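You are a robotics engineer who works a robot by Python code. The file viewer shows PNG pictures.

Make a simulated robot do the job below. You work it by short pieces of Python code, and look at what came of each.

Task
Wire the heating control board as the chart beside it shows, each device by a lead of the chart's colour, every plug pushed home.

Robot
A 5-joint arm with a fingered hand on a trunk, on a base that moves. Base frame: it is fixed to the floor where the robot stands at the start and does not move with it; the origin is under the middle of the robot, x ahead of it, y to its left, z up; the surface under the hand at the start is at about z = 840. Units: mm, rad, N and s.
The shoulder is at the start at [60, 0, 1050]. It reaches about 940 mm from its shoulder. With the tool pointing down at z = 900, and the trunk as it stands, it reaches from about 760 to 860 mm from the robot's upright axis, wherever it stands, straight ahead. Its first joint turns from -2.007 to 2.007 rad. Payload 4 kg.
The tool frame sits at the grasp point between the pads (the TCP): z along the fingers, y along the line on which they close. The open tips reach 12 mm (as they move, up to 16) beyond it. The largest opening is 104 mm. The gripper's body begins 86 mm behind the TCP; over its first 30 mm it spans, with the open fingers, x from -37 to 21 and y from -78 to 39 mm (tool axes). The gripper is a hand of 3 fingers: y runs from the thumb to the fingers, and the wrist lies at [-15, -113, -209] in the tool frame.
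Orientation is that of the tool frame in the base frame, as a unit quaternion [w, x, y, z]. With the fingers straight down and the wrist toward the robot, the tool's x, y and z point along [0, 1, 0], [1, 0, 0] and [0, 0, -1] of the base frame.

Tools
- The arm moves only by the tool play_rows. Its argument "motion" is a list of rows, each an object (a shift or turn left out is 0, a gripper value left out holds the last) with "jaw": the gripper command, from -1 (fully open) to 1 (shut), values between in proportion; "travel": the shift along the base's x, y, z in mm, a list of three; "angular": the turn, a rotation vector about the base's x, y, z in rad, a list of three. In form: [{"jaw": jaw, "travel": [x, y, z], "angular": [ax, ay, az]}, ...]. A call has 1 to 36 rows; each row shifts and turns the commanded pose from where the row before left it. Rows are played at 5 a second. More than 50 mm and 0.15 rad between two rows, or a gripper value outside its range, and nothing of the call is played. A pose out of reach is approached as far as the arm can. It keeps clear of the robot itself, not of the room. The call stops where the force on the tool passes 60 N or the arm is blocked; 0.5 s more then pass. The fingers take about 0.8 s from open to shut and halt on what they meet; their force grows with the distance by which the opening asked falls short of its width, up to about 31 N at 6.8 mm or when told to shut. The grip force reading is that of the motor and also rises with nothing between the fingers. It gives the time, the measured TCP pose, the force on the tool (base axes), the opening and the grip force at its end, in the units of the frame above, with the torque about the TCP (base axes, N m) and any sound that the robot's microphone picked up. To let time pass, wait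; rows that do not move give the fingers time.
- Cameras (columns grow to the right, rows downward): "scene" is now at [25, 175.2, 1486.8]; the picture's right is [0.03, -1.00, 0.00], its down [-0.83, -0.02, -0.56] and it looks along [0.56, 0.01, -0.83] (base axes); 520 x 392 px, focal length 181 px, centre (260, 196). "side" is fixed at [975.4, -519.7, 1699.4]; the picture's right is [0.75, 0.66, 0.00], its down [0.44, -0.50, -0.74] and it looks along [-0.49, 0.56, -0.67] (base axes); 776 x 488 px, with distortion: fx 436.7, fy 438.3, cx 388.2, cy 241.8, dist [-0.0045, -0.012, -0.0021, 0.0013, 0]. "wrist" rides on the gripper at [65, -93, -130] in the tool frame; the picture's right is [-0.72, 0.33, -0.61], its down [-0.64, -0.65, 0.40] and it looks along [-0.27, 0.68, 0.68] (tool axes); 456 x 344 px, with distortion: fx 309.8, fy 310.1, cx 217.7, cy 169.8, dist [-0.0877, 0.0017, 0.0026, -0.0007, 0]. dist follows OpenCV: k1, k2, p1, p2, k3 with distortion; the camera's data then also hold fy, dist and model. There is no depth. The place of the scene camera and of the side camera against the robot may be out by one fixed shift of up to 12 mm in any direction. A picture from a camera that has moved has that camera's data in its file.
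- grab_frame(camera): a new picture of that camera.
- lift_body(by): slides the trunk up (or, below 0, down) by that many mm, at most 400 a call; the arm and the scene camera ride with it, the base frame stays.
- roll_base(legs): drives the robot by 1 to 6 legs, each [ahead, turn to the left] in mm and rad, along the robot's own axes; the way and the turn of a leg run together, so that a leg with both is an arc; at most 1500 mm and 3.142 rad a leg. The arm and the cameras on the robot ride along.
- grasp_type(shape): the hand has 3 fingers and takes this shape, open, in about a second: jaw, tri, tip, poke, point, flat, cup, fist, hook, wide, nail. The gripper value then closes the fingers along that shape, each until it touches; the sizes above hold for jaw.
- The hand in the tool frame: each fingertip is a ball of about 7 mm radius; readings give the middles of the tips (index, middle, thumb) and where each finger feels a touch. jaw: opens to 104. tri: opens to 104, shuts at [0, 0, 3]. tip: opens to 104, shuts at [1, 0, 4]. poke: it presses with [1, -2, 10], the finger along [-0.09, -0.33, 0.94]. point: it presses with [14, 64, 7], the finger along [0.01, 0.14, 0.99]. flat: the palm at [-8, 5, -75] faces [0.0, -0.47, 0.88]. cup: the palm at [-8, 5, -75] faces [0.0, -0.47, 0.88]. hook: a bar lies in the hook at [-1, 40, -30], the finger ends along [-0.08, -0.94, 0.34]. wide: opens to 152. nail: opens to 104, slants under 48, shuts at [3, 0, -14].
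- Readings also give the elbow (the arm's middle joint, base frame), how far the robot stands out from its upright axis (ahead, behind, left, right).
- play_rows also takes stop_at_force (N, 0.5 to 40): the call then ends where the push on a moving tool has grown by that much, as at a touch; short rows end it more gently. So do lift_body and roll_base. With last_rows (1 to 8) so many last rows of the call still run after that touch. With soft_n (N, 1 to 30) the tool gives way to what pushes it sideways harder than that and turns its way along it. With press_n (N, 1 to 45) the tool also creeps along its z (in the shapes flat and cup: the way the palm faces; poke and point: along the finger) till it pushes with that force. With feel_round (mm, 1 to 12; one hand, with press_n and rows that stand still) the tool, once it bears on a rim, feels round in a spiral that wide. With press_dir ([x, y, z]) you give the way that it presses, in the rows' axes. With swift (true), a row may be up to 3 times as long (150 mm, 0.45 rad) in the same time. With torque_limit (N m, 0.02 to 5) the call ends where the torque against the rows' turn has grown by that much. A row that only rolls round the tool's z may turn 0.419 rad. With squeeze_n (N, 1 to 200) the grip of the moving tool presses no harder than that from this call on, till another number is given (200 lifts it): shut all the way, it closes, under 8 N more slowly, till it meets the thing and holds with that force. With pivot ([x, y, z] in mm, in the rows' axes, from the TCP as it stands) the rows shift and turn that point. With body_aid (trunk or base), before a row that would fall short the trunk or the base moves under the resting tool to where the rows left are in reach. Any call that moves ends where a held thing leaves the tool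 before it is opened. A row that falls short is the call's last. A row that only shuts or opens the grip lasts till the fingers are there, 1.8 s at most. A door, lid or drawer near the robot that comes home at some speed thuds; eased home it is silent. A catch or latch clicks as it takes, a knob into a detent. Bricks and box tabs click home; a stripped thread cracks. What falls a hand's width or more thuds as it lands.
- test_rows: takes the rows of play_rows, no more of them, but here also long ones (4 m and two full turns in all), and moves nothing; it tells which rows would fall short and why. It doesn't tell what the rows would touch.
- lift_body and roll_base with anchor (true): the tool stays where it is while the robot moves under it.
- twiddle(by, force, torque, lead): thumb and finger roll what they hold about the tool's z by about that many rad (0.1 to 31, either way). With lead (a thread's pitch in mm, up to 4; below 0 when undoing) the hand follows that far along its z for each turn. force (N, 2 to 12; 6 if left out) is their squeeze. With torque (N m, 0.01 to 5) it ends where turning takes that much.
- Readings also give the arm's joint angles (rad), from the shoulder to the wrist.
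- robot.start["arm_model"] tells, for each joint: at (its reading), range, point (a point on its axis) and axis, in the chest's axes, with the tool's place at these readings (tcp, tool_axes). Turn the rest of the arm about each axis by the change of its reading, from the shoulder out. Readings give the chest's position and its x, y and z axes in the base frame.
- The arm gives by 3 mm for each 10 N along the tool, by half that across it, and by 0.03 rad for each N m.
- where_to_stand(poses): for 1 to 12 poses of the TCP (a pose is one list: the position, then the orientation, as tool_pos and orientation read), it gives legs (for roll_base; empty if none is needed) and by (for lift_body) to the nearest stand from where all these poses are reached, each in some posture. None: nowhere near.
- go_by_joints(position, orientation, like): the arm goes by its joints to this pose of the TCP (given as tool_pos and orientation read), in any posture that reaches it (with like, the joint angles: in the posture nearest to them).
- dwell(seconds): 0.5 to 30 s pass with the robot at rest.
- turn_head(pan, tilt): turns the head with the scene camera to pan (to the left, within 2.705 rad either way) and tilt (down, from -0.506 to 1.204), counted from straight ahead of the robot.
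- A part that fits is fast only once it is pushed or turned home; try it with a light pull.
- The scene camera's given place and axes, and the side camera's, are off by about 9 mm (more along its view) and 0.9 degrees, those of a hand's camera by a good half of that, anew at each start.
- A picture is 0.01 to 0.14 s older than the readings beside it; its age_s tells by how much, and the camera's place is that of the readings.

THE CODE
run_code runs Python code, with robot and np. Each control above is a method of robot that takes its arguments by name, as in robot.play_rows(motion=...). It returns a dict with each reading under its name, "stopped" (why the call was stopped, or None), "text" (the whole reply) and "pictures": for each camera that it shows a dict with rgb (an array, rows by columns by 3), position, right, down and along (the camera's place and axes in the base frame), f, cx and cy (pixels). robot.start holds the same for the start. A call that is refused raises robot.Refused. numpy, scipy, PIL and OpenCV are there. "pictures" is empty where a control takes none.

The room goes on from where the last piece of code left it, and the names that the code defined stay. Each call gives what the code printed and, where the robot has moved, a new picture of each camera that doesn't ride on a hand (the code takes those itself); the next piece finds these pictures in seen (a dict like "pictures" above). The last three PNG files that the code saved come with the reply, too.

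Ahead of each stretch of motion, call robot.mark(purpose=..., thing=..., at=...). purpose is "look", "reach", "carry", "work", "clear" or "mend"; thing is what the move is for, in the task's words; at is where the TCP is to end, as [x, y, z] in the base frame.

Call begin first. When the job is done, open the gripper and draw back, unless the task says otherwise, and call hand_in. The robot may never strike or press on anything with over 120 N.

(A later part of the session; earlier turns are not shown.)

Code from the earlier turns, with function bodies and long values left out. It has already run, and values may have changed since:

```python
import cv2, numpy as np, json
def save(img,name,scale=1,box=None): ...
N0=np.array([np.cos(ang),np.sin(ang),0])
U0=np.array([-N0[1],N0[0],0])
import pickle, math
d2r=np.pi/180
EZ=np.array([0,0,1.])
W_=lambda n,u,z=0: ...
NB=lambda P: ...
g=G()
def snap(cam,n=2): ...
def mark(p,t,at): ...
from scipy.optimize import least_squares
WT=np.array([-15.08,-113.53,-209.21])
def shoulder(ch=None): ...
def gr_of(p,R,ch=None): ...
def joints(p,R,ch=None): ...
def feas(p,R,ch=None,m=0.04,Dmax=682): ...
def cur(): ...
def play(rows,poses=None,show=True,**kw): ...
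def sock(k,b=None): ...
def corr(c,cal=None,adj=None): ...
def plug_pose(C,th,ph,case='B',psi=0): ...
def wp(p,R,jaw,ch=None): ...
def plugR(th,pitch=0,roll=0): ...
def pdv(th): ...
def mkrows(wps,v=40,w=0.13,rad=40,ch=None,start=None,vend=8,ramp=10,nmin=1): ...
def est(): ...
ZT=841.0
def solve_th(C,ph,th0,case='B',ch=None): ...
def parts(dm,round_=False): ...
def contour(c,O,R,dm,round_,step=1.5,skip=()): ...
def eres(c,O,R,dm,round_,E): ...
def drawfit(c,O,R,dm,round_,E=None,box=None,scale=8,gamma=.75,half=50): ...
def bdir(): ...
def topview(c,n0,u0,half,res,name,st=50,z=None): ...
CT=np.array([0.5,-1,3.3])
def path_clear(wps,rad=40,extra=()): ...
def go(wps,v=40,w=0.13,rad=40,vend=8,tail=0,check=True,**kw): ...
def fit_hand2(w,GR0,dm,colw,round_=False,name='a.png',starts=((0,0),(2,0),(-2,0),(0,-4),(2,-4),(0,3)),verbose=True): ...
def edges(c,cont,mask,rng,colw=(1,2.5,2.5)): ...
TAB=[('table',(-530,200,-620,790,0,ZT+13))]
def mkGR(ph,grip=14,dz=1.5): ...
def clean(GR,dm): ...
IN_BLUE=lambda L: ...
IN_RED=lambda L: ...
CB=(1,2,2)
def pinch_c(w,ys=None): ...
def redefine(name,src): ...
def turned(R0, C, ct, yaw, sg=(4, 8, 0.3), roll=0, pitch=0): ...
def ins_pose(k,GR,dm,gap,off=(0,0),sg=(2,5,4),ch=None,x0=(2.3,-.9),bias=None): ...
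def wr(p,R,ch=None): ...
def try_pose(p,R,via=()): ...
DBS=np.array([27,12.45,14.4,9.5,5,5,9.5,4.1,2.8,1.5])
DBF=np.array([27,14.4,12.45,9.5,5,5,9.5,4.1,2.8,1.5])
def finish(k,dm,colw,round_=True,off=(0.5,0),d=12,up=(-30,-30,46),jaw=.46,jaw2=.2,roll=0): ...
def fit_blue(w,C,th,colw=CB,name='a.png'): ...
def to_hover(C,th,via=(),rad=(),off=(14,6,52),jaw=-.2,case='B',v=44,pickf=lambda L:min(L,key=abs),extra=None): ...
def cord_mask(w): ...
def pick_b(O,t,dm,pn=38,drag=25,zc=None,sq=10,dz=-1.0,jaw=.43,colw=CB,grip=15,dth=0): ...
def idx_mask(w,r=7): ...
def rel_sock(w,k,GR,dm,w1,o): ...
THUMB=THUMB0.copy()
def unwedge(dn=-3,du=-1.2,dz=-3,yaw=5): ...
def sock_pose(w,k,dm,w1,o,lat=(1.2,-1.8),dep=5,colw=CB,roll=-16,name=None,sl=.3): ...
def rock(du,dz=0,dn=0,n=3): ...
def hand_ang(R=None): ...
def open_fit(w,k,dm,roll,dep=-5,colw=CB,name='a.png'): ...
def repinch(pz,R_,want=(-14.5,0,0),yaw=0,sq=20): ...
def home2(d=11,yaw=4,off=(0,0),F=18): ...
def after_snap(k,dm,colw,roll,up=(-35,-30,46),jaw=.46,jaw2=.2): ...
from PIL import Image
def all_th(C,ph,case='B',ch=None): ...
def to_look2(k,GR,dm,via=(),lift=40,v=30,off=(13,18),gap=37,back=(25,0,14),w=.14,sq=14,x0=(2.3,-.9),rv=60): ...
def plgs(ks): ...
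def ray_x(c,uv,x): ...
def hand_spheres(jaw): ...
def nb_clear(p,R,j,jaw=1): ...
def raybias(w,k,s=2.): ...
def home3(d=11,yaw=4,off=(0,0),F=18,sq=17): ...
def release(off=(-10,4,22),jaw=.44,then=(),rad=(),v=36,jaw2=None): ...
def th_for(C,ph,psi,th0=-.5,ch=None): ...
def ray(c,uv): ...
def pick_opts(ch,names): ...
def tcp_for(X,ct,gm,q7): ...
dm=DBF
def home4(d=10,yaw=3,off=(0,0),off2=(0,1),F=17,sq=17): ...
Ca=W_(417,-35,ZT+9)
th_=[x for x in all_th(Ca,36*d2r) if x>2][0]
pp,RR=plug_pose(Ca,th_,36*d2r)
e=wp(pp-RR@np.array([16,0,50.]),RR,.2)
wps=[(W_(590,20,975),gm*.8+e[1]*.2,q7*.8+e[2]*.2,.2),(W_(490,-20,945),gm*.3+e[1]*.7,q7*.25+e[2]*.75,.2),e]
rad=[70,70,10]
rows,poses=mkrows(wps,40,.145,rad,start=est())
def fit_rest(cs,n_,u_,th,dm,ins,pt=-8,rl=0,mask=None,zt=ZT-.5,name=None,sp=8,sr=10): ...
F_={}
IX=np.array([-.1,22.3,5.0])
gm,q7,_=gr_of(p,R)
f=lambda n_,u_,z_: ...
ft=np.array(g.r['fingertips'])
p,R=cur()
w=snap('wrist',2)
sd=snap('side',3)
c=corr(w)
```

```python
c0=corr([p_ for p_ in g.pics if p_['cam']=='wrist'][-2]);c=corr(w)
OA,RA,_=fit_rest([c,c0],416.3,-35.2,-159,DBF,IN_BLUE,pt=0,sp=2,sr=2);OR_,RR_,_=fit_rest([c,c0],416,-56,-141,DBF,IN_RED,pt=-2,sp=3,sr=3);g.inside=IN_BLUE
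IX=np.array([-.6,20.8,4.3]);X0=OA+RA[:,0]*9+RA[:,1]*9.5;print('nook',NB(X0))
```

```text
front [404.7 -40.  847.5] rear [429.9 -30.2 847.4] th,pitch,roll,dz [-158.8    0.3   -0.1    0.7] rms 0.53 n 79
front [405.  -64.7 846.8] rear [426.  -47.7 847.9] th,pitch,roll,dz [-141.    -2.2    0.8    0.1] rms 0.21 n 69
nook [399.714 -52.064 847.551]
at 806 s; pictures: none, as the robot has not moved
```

```python
p,R=est();gm,q7,_=gr_of(p,R);dz=-.2
f=lambda n_,u_,z_:(tcp_for(W_(n_,u_,z_),IX,gm,q7),gm,q7,.43)
wps=[f(399,-52.5,851),f(397,-42,851),f(395,-28,851),f(394.5,-14,851),f(396,-1,851)]
mark('work',g.thing,wps[-1][0]);go(wps,v=9,rad=4,vend=3)
ft=np.array(g.r['fingertips']);p,R=cur();print(ft,[NB(p+R@x).round(1) for x in ft],g.r.get('touch'))
w=snap('wrist',2);save(w['rgb'],'b.png',6,(60,150,300,330))
```

```text
t 807.5 stop: None | tcp nuz [402.   19.9 853.6] F nuz [-0.5 -0.1 -0.2] w 26.9 gf 0.1 | base [  98.4 -227.8 1292.8] -63.3 q [-1.888  1.421  1.141  1.452  2.248]
   >> joints allow a turn about the tool's z of: [0.0, 0.0]
   err nuz [ 0.6  0.6 -0.6] rot [-0.24 -0.06 -0.19]
[[  0.3  21.7   3.6]
 [ -8.7  -3.5 -46.9]
 [ -0.2 -23.    3.2]] [array([397.6,  -1.4, 850.5]), array([423.3,  20.9, 896.4]), array([402.6,  43. , 851.2])] None
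at 808 s; pictures: scene, side, b.png
```

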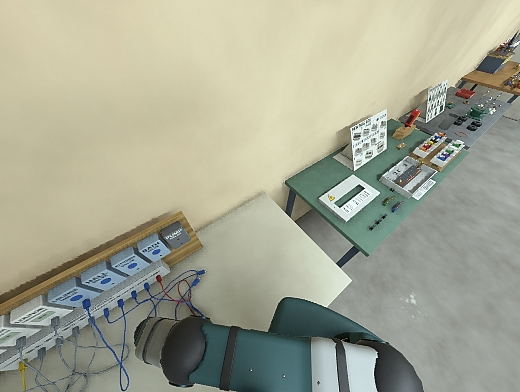

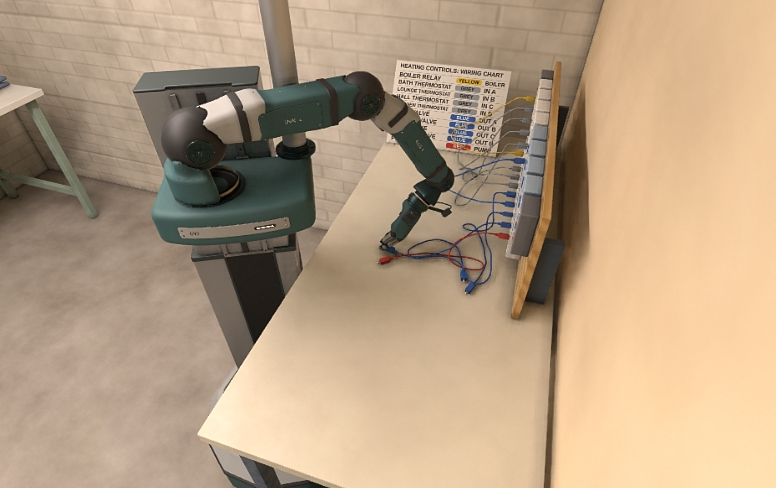

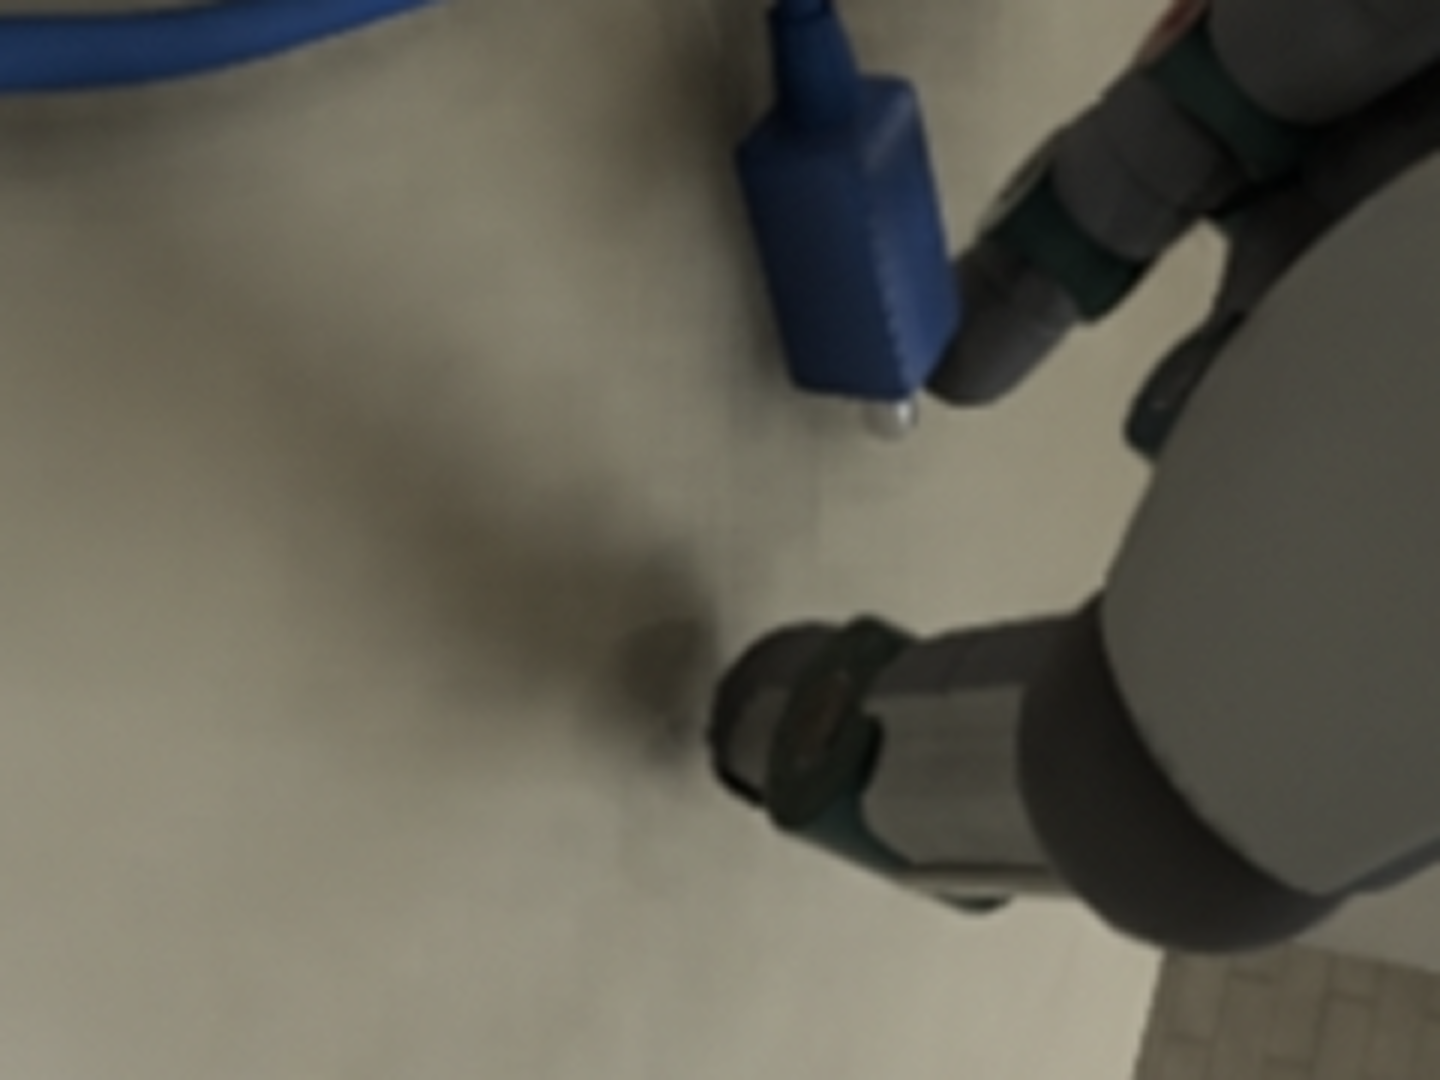

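```python
c=corr(w);sd=snap('side',3)
for th0,pt in ((160,-3),(150,-8),(168,0)):
    OA,RA,im=fit_rest([c],419,-3,th0,DBF,IN_BLUE,pt=pt,sp=8,sr=8)
    if th0==160: Image.fromarray(im).save('a.png');keep=(OA,RA)
topview(sd,430,-10,80,.16,'b.png',st=20,z=ZT+8);save(w['rgb'],'c.png',2)
```

```text
front [403.5   9.7 847.9] rear [429.    0.9 846.9] th,pitch,roll,dz [160.9   2.    1.5   0.1] rms 0.21 n 97
front [410.8   7.5 846.4] rear [434.2  -5.3 850.7] th,pitch,roll,dz [151.3  -9.3   1.1  -0.2] rms 0.45 n 78
front [403.5   9.7 847.8] rear [429.    0.9 846.9] th,pitch,roll,dz [161.1   1.9   1.5   0.1] rms 0.21 n 97
at 808 s; pictures: a.png, b.png, c.png
```

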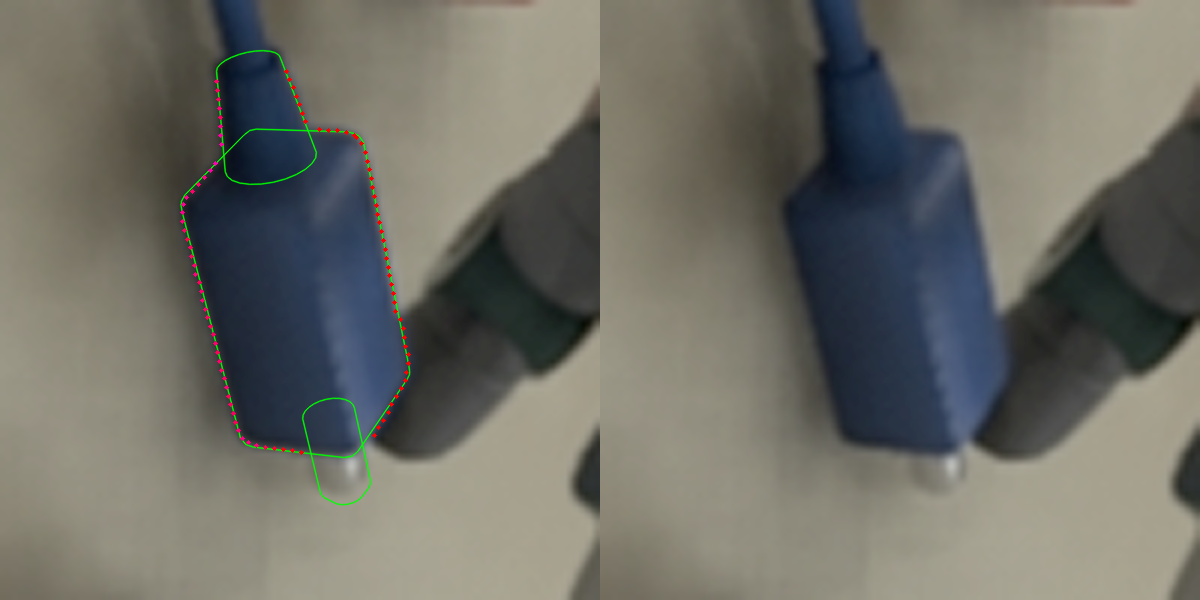

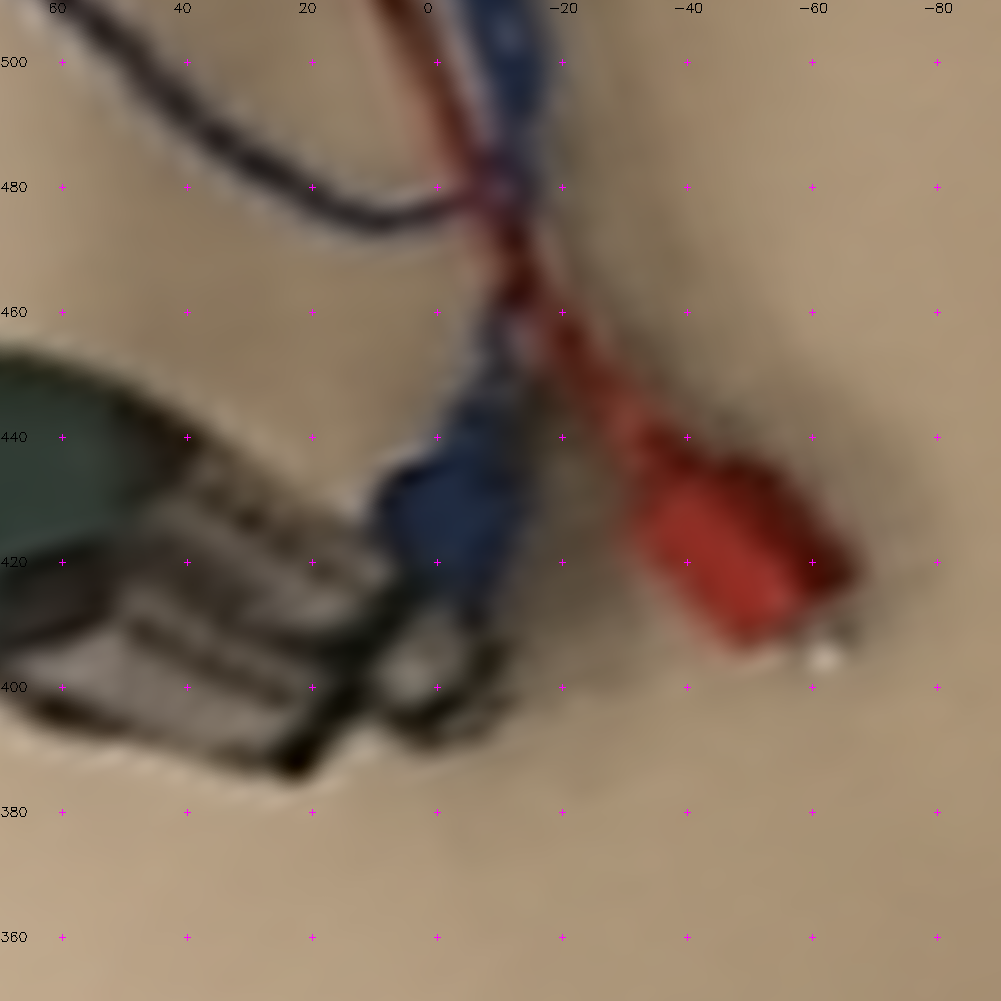

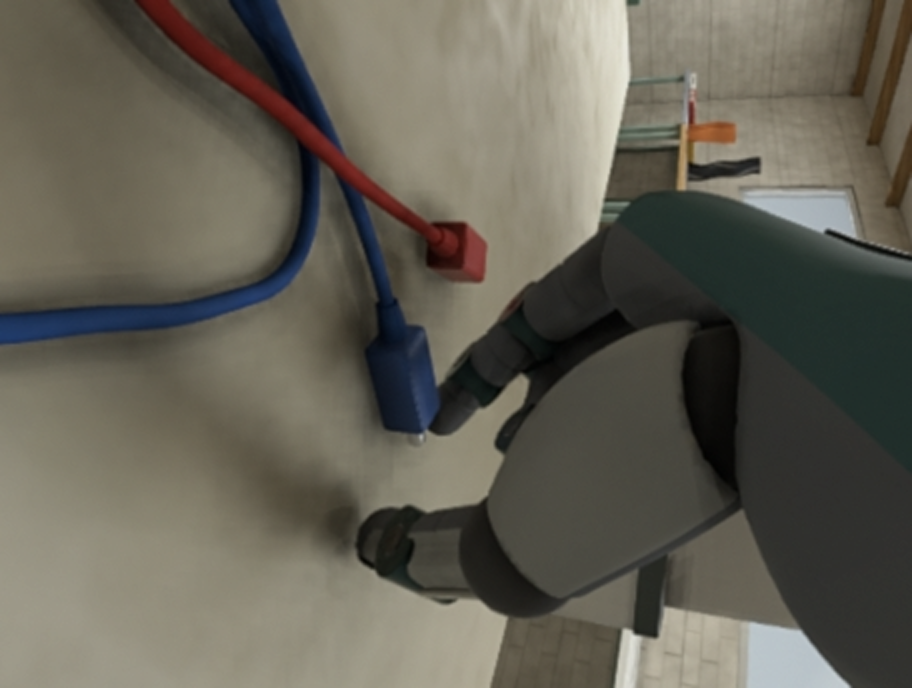

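```python
C=W_(420.3,-1,ZT+8.9);ph=36*d2r;th_=[x for x in all_th(C,ph) if x>2][0];p1,R1=plug_pose(C,th_,ph);e=wp(p1,R1,.43);p,R=est()
mark('reach',g.thing,p1)
go([((p+p1)/2+W_(-5,-4,1),)+e[1:],e],v=9,rad=6,vend=2)
w=snap('wrist',2);c=corr(w);M=np.zeros_like(THUMB);cv2.fillPoly(M,[np.array([[176,275],[180,260],[192,252],[206,252],[214,256],[230,252],[245,240],[300,240],[300,344],[176,344]])],1)
p,R=cur()
for pt in (0,-5):
    OA,RA,im=fit_rest([c],418,-1,165,DBF,IN_BLUE,pt=pt,sp=3,sr=4,mask=M);print('pinch in plug',(RA.T@(p+R@CT-OA)).round(1),th_/d2r)
Image.fromarray(im).save('a.png');sd=snap('side',3);topview(sd,430,-10,80,.16,'b.png',st=20,z=ZT+8)
```

```text
t 808.7 stop: None | tcp nuz [421.6  -2.3 853.4] F nuz [0.8 0.3 0.9] w 26.9 gf 0.1 | base [  98.5 -227.8 1292.9] -63.3 q [-1.817  1.412  1.155  1.443  2.262]
   >> joints allow a turn about the tool's z of: [0.0, 0.0]
   err nuz [ 0.  -0.   0.5] rot [-0.1   0.14 -0.02]
front [400.5   4.  847.7] rear [426.9  -1.5 847.2] th,pitch,roll,dz [168.3   1.2   2.3   0.2] rms 0.12 n 60
pinch in plug [-20.4   1.    3.1] 168.77315246829286
front [400.6   4.  847.7] rear [427.1  -1.3 847.3] th,pitch,roll,dz [168.7   0.7   2.8   0.3] rms 0.13 n 60
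pinch in plug [-20.3   1.2   3. ] 168.77315246829286
at 809 s; pictures: scene, side, a.png, b.png
```

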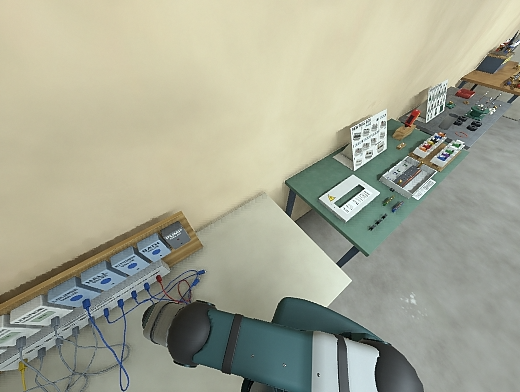

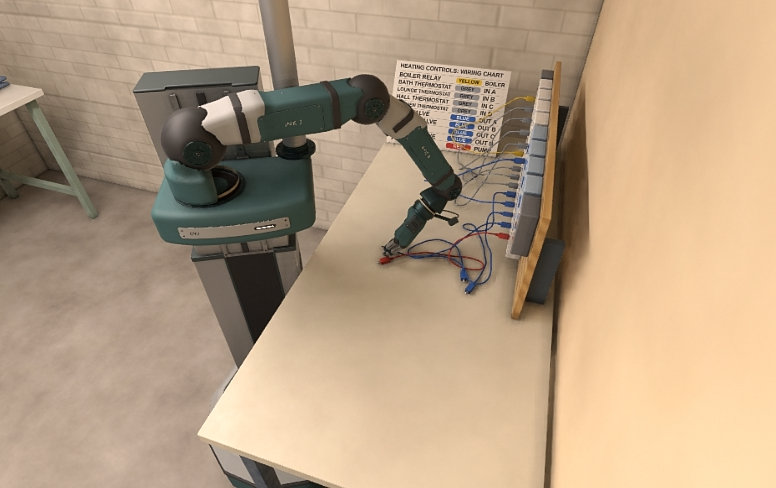

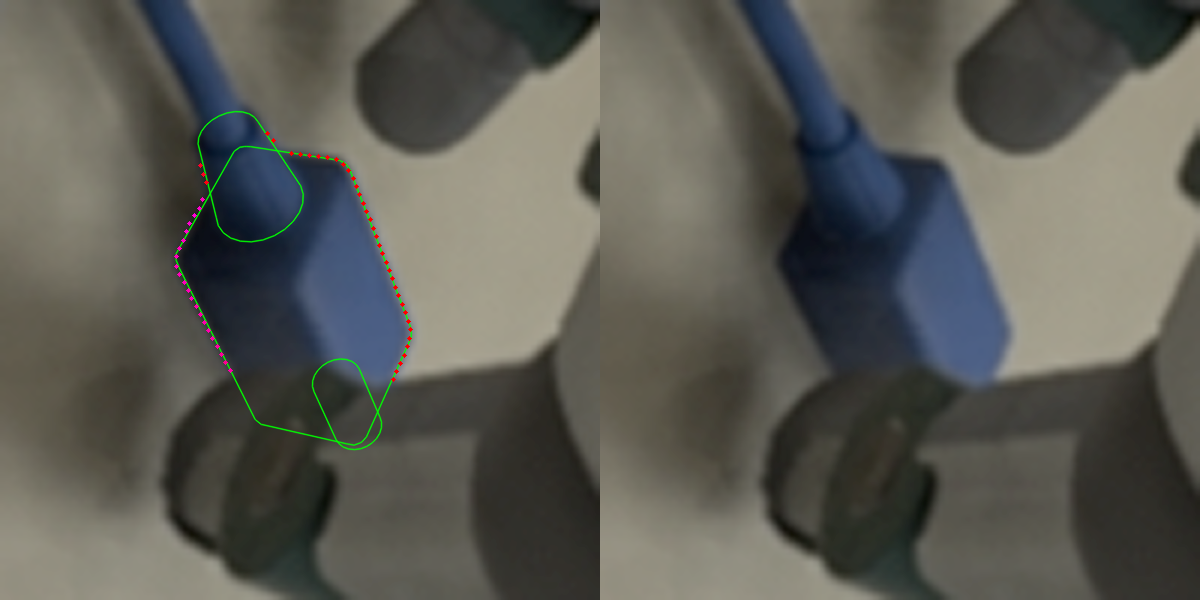

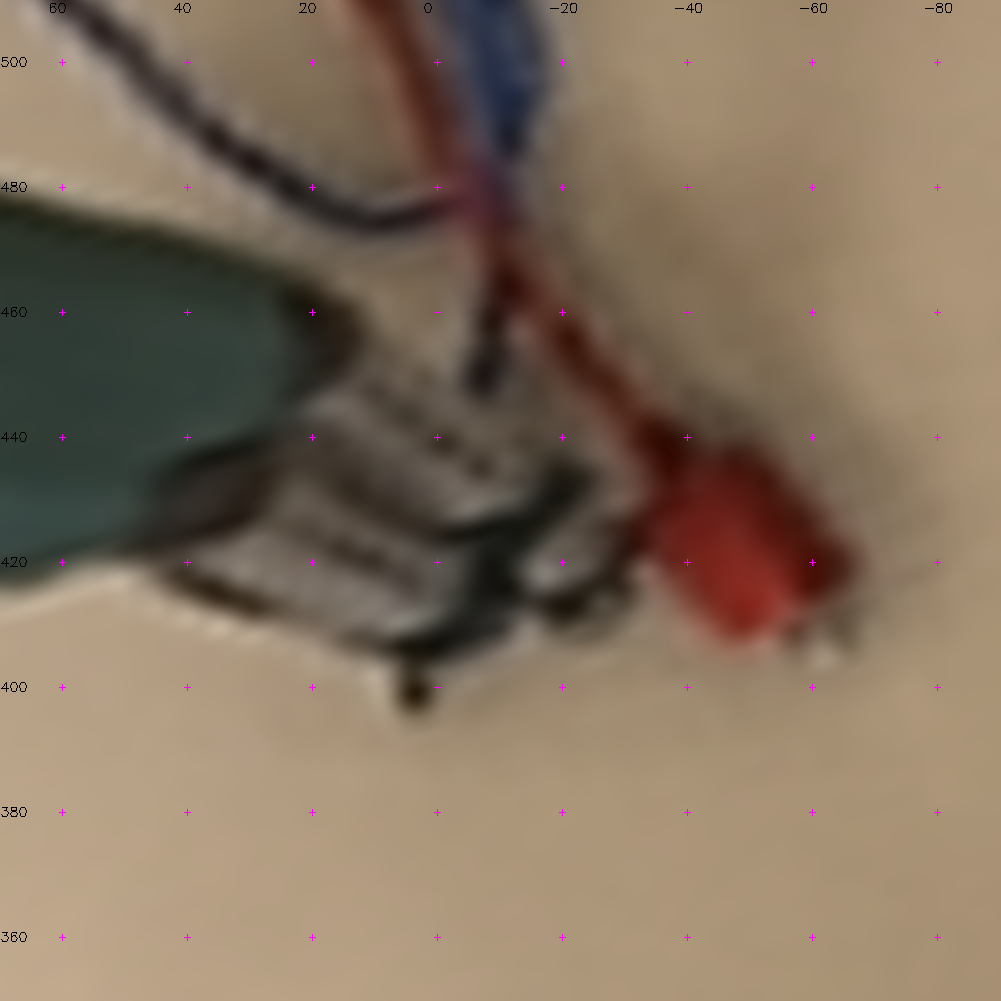

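```python
p,R=est();gm,q7,_=gr_of(p,R)
go([(p+pdv(169*d2r)*3.2-EZ*.6+U0*.6,gm,q7,.43)],v=4,vend=3)
play([{'jaw':1}],squeeze_n=15)
w=snap('wrist',1);GR=fit_hand2(w,mkGR(36*d2r,16,2),dm,CB,True,name='c.png',starts=((0,0),(0,3),(0,-4),(2,0),(-2,0)));print(g.r['fingertips'])
```

```text
t 809.1 stop: None | tcp nuz [417.9  -0.4 853.5] F nuz [ 0.1 -0.1  0.2] w 26.9 gf 0.1 | base [  98.2 -227.6 1292.8] -63.3 q [-1.826  1.412  1.161  1.438  2.262]
   >> joints allow a turn about the tool's z of: [0.0, 0.0]
   err nuz [-0.6  0.7  1. ] rot [-0.04 -0.04  0.02]
t 810.6 stop: None | tcp nuz [418.   -0.6 853.4] F nuz [ 0.5  0.1 -0.5] w 9.0 gf 15.0 | base [  98.4 -227.7 1292.8] -63.3 q [-1.824  1.412  1.161  1.438  2.262]
   >> mean force: [0.04, -0.05, 0.37] | touch: [[0.2, 6.2, 4.8], -, [-0.2, -8.8, 3.0]] | joints allow a turn about the tool's z of: [0.0, 0.0]
pinch in plug [-13.5   0.1   2.3] phi 35.8 yaw 0.6 roll 0.9 rms 0.24 n 48 scores [np.float64(0.56), np.float64(0.56), np.float64(0.54), np.float64(0.54), np.float64(0.53)] tips [[-16.7, -1.3, 19.0], [-16.7, -1.2, 19.1], [-17.0, -1.5, 19.0]]
[[1.8, 10.1, 3.8], [-8.8, -3.2, -53.7], [0.9, -13.8, 2.8]]
at 811 s; pictures: scene, side, c.png
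```

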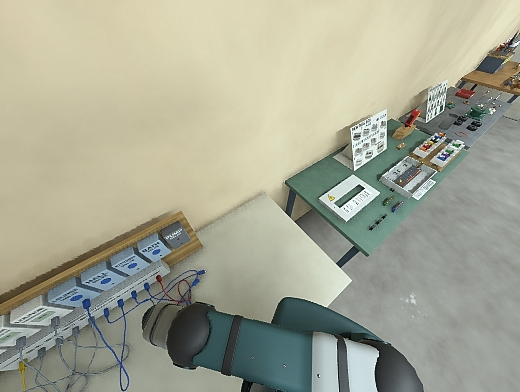

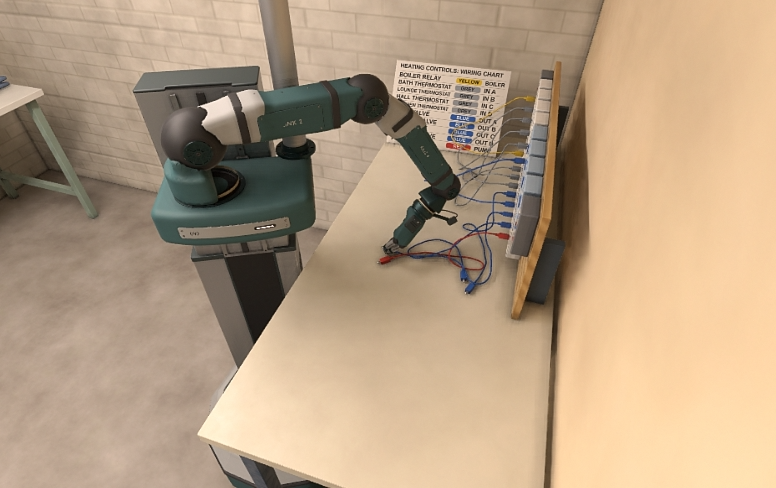

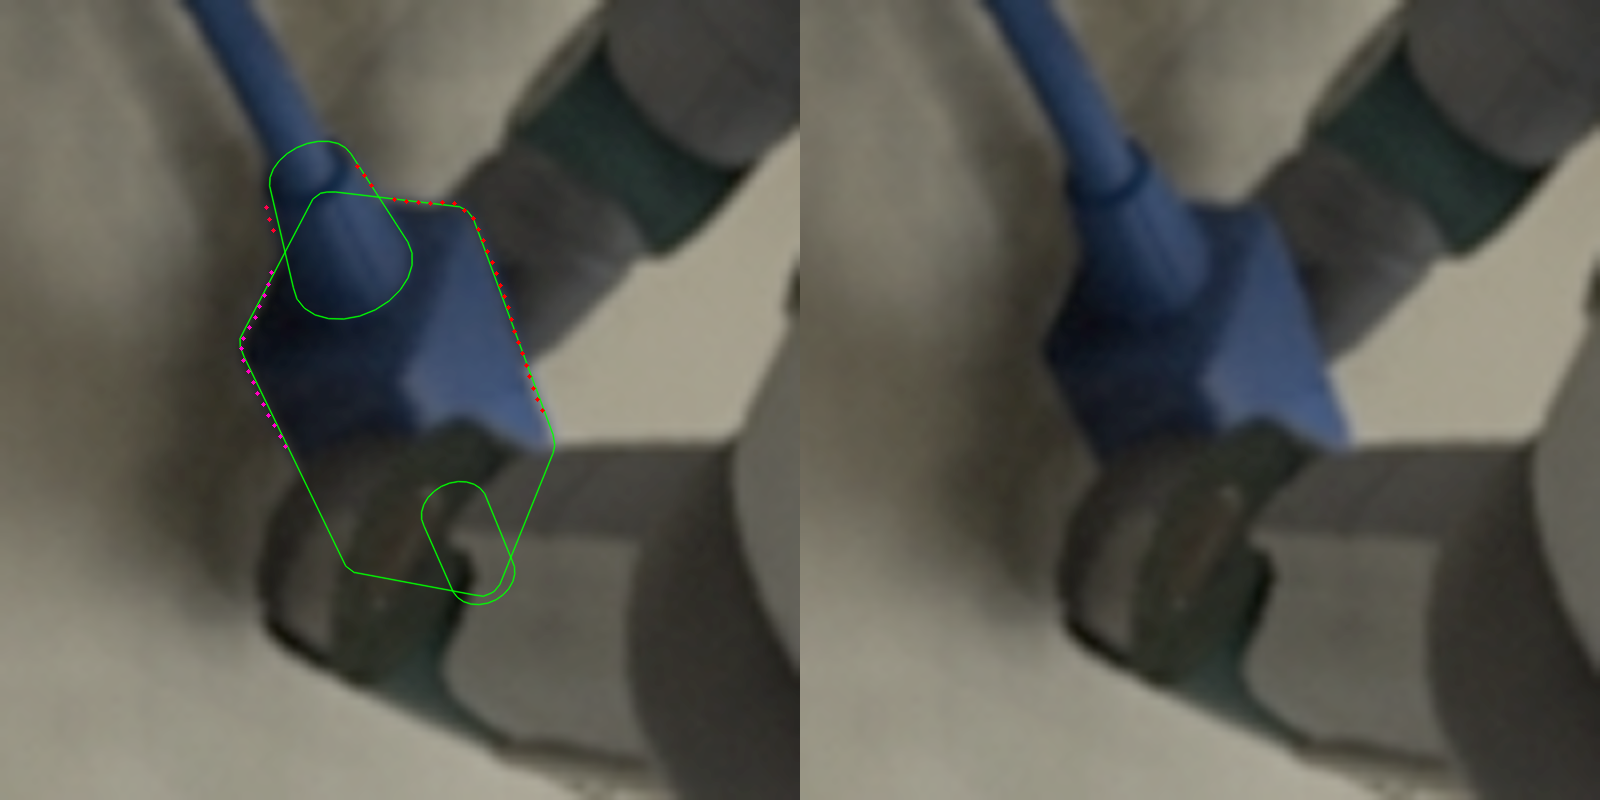

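```python
p,R=est();C=p+R@CT;C2=C-EZ*1.7;th_=solve_th(C2,40*d2r,170*d2r);mark('carry',g.thing,sock('dHallV')-bdir()*15)
go([wp(*plug_pose(C2,th_,40*d2r),1)],v=4,w=.04,vend=3)
w=snap('wrist',1);GR=fit_hand2(w,GR,dm,CB,True,name='c.png',starts=((0,0),(0,3),(2,0)))
k='dHallV';Gc=clean(GR,dm);pi_,Ri=ins_pose(k,Gc,dm,40,(10,3),sg=(60,2,2));e=wp(pi_,Ri,1);p,R=est();gm,q7,_=gr_of(p,R);print(e,joints(pi_,Ri))
wps=[(p+W_(-6,-4,40),gm-.1,q7-.1,1),(W_(450,10,945),3.0,.9,1),(W_(520,70,1010),2.45,-.7,1)];rad=[25,70,10]
rows,poses=mkrows(wps,26,.14,rad,start=est())
for pp,RR in poses[::2]:
    a=RR@GR[1][:,0];print(NB(pp).round(),'th %.0f pitch %.0f'%(math.atan2(a@U0,a@N0)/d2r,math.asin(a[2])/d2r),feas(pp,RR),joints(pp,RR)[0].round(2),'cam',NB(pp+RR@np.array([69,-103,-141.])).round(),int(np.linalg.norm((pp+RR@WT-shoulder())[:2])))
```

```text
t 811.4 stop: None | tcp nuz [417.9  -0.3 851.2] F nuz [-1.4  0.3  2.5] w 9.0 gf 15.5 | base [  98.  -227.9 1293. ] -63.3 q [-1.819  1.452  1.096  1.499  2.196]
   >> touch: [[0.5, 6.4, 4.0], -, [0.1, -8.9, 3.0]] | joints allow a turn about the tool's z of: [0.0, 0.0]
   err nuz [-0.6  0.6  0. ] rot [ 0.16 -0.3  -0.15]
pinch in plug [-13.8   0.1   1.9] phi 39.4 yaw 0.4 roll 2.5 rms 0.19 n 47 scores [np.float64(0.54), np.float64(0.54), np.float64(0.54)] tips [[-16.0, -1.3, 19.7], [-15.8, -1.1, 19.7], [-16.2, -1.4, 19.8]]
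(array([ 538.378,  442.492, 1051.723]), 2.412473749051255, -1.2000469851357343, 1) (array([-1.847,  0.946,  1.381,  0.085, -1.2  ]), 582.5770284733518)
[415.  -3. 871.] th 174 pitch 0 True [-1.82  1.35  1.23  1.42  2.14] cam [569.  78. 943.] 559
[417.  -3. 898.] th -179 pitch -1 True [-1.8   1.17  1.46  1.19  1.94] cam [557.  78. 993.] 531
[424.   0. 908.] th -170 pitch -6 True [-1.78  1.07  1.61  0.97  1.72] cam [ 545.   80. 1028.] 506
[431.   3. 918.] th -161 pitch -13 True [-1.77  0.97  1.74  0.75  1.49] cam [ 526.   80. 1061.] 481
[438.   5. 928.] th -151 pitch -22 True [-1.76  0.9   1.86  0.54  1.27] cam [ 502.   76. 1090.] 455
[445.   8. 938.] th -139 pitch -32 True [-1.75  0.83  1.97  0.33  1.06] cam [ 473.   69. 1113.] 430
[454.  13. 948.] th -124 pitch -39 True [-1.75  0.79  2.03  0.17  0.83] cam [ 446.   64. 1129.] 415
[464.  22. 958.] th -105 pitch -43 True [-1.77  0.76  2.04  0.09  0.58] cam [ 426.   64. 1137.] 415
[475.  31. 968.] th -85 pitch -43 True [-1.78  0.74  2.04  0.03  0.33] cam [ 408.   60. 1141.] 417
[486.  40. 978.] th -65 pitch -40 True [-1.8   0.72  2.04 -0.04  0.09] cam [ 393.   53. 1141.] 417
[496.  50. 988.] th -47 pitch -35 True [-1.81  0.71  2.05 -0.12 -0.16] cam [ 382.   42. 1137.] 416
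[507.  59. 998.] th -32 pitch -27 True [-1.83  0.69  2.07 -0.21 -0.4 ] cam [ 376.   29. 1129.] 412
[ 517.   67. 1007.] th -20 pitch -18 True [-1.85  0.69  2.08 -0.3  -0.63] cam [ 376.   16. 1120.] 408
at 811 s; pictures: scene, side, c.png
```

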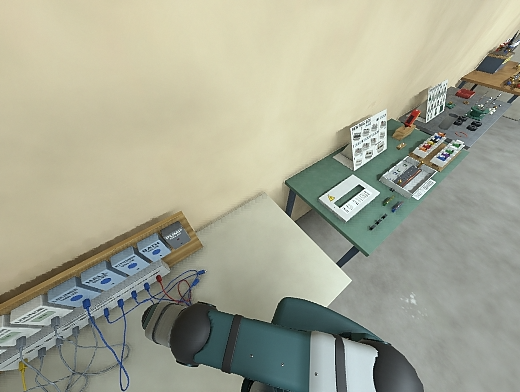

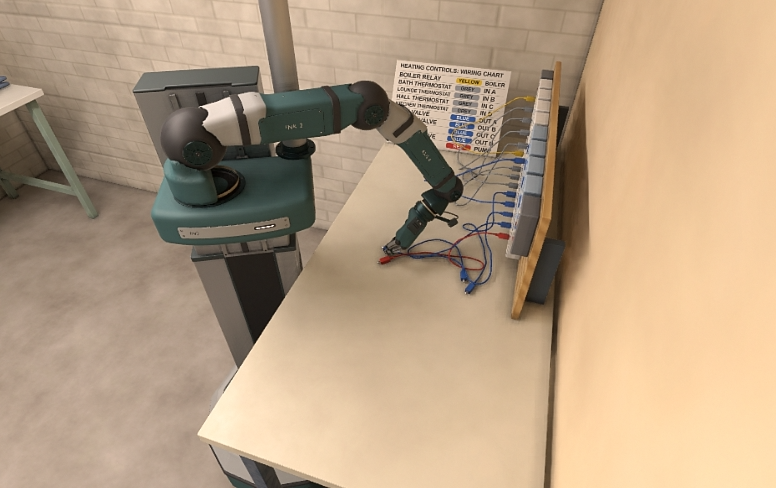

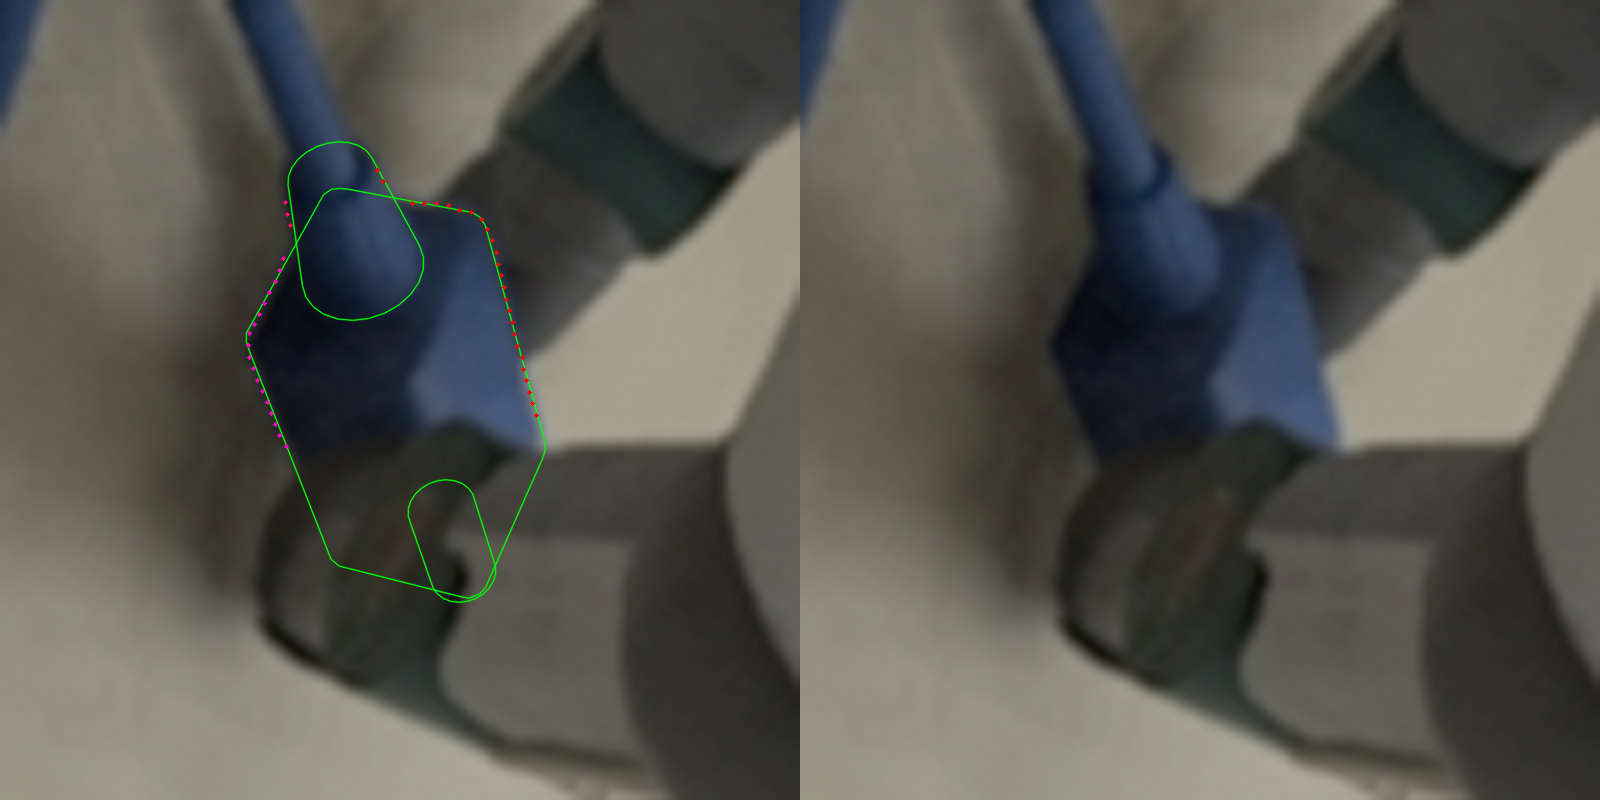

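```python
wps=[(p+W_(-6,-4,40),gm-.1,q7-.1,1),(W_(440,5,935),3.3,.8,1),(W_(500,55,990),2.65,-.65,1)];rad=[25,70,10]
go(wps,v=26,w=.14,rad=rad,vend=10,squeeze_n=19)
w=snap('wrist',1);GR=fit_hand2(w,GR,dm,CB,True,name='c.png',starts=((0,0),(0,-8),(0,-16),(0,-25)))
sd=snap('side',3);Image.fromarray(cv2.resize(sd['rgb'][150:310,340:540],None,fx=8,fy=8,interpolation=cv2.INTER_LANCZOS4)).save('b.png')
```

```text
Traceback (most recent call last):
  File "code374", line 2, in <module>
    go(wps,v=26,w=.14,rad=rad,vend=10,squeeze_n=19)
    ~~^^^^^^^^^^^^^^^^^^^^^^^^^^^^^^^^^^^^^^^^^^^^^
  File "code106", line 7, in go
    if 'every row is in reach' not in t: raise Exception(t)
                                         ^^^^^^^^^^^^^^^^^^
Exception: would fall short: row 22, 23, 24, 25 (row 22: the arm would meet the robot's body; short by 7.0 mm and 0.14 rad; the last pose is in reach with the trunk moved by 50.0 mm; with body_aid the robot looks for a place from which the rows are in reach)
fingertips at the last pose, as now bent (base frame): [[433.0, 264.0, 983.0], [425.0, 264.0, 1047.0], [437.0, 241.0, 990.0]]
at 811 s; pictures: scene, side
```

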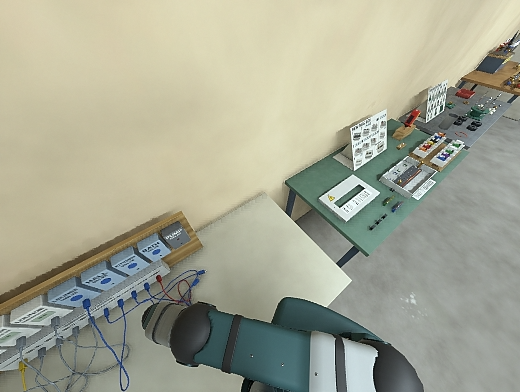

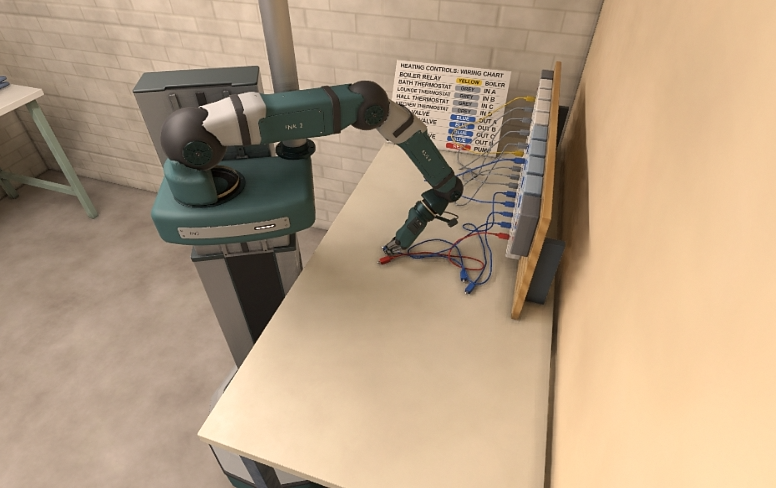

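```python
def test(wps,rad,v=26,w=.14):
    rows,poses=mkrows(wps,v,w,rad,start=est());t=robot.test_rows(motion=rows[:36])['text'].split('\n')[0];return len(rows),t[:150],[joints(*poses[i])[0].round(2).tolist() for i in (len(rows)*3//4,-1)]
for mid,end in (((450,0,930),(530,50,985)),((455,-5,930),(545,45,985)),((450,0,925),(520,30,960))):
    wps=[(p+W_(-4,-4,40),gm-.1,q7-.1,1),(W_(*mid),3.3,.8,1),(W_(*end),2.65,-.65,1)];print(mid,end,test(wps,rad))
    print('   full',test(wps+[(pi_-bdir()*30,)+e[1:],e],rad[:2]+[60,20,10],v=36,w=.149))
```

```text
(450, 0, 930) (530, 50, 985) (24, 'every row is in reach', [[-1.78, 0.81, 1.86, 0.22, -0.11], [-1.81, 0.75, 1.95, -0.05, -0.65]])
   full (29, "would fall short: row 24, 25, 26 (row 24: the arm would meet the robot's body; short by 27.0 mm and 0.105 rad; another posture of the arm reaches the ", [[-1.81, 0.76, 1.91, -0.02, -0.64], [-1.85, 0.95, 1.38, 0.09, -1.2]])
(455, -5, 930) (545, 45, 985) (24, 'every row is in reach', [[-1.76, 0.82, 1.84, 0.23, -0.11], [-1.78, 0.77, 1.91, -0.03, -0.65]])
   full (29, 'every row is in reach', [[-1.79, 0.77, 1.89, -0.0, -0.64], [-1.85, 0.95, 1.38, 0.09, -1.2]])
(450, 0, 925) (520, 30, 960) (24, 'every row is in reach', [[-1.77, 0.83, 1.89, 0.16, -0.11], [-1.79, 0.79, 2.0, -0.14, -0.65]])
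   full (30, 'every row is in reach', [[-1.81, 0.79, 1.93, -0.11, -0.74], [-1.85, 0.95, 1.38, 0.09, -1.2]])
at 811 s; pictures: scene, side
```

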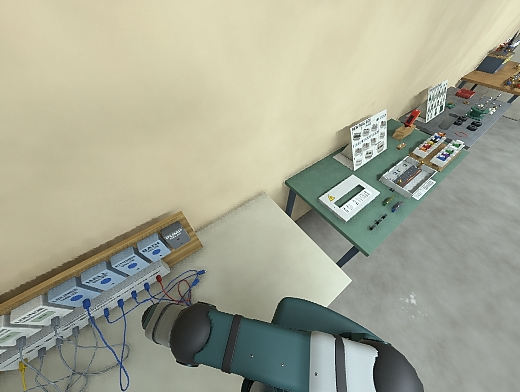

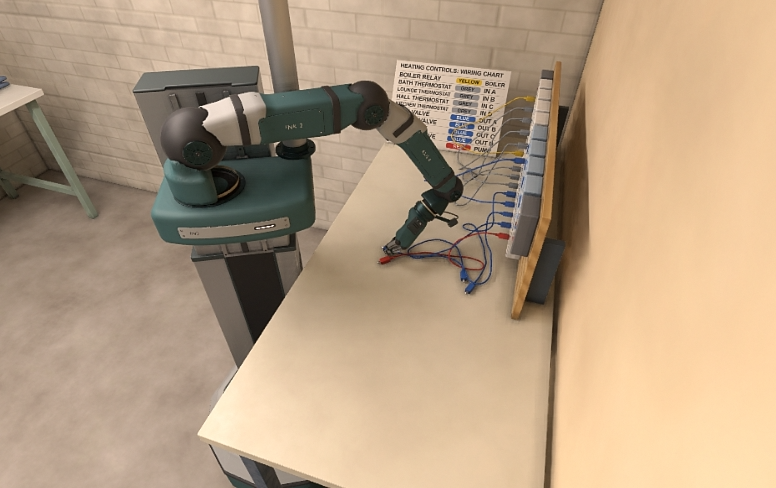

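```python
wps=[(p+W_(-4,-4,40),gm-.1,q7-.1,1),(W_(450,0,925),3.3,.8,1),(W_(525,32,965),2.65,-.65,1)]
go(wps,v=26,w=.14,rad=rad,vend=12,squeeze_n=19)
w=snap('wrist',1);GR=fit_hand2(w,GR,dm,CB,True,name='c.png',starts=((0,0),(0,-8),(0,-16),(0,-25)))
sd=snap('side',3);Image.fromarray(cv2.resize(sd['rgb'][150:310,340:540],None,fx=8,fy=8,interpolation=cv2.INTER_LANCZOS4)).save('b.png')
```

```text
t 816.7 stop: None | tcp nuz [526.8  31.2 964.9] F nuz [ 0.1 -0.3  0. ] w 7.8 gf 18.6 | base [  98.3 -227.7 1292.8] -63.3 q [-1.785  0.785  1.984 -0.126 -0.656]
   >> touch: [[3.3, 6.5, 4.4], -, [2.8, -8.1, 3.7]] | joints allow a turn about the tool's z of: [0.0, 0.0]
   err nuz [ 1.8 -0.8 -0.1] rot [-0.01 -0.17  0.15]
pinch in plug [-13.6   0.    3. ] phi 35.3 yaw -1.6 roll 0.4 rms 0.15 n 53 scores [np.float64(0.86), np.float64(0.86), np.float64(0.84), np.float64(0.74)] tips [[-14.2, -1.5, 19.5], [-14.8, -2.4, 19.0], [-14.6, -2.0, 19.2]]
at 817 s; pictures: scene, side, c.png, b.png
```

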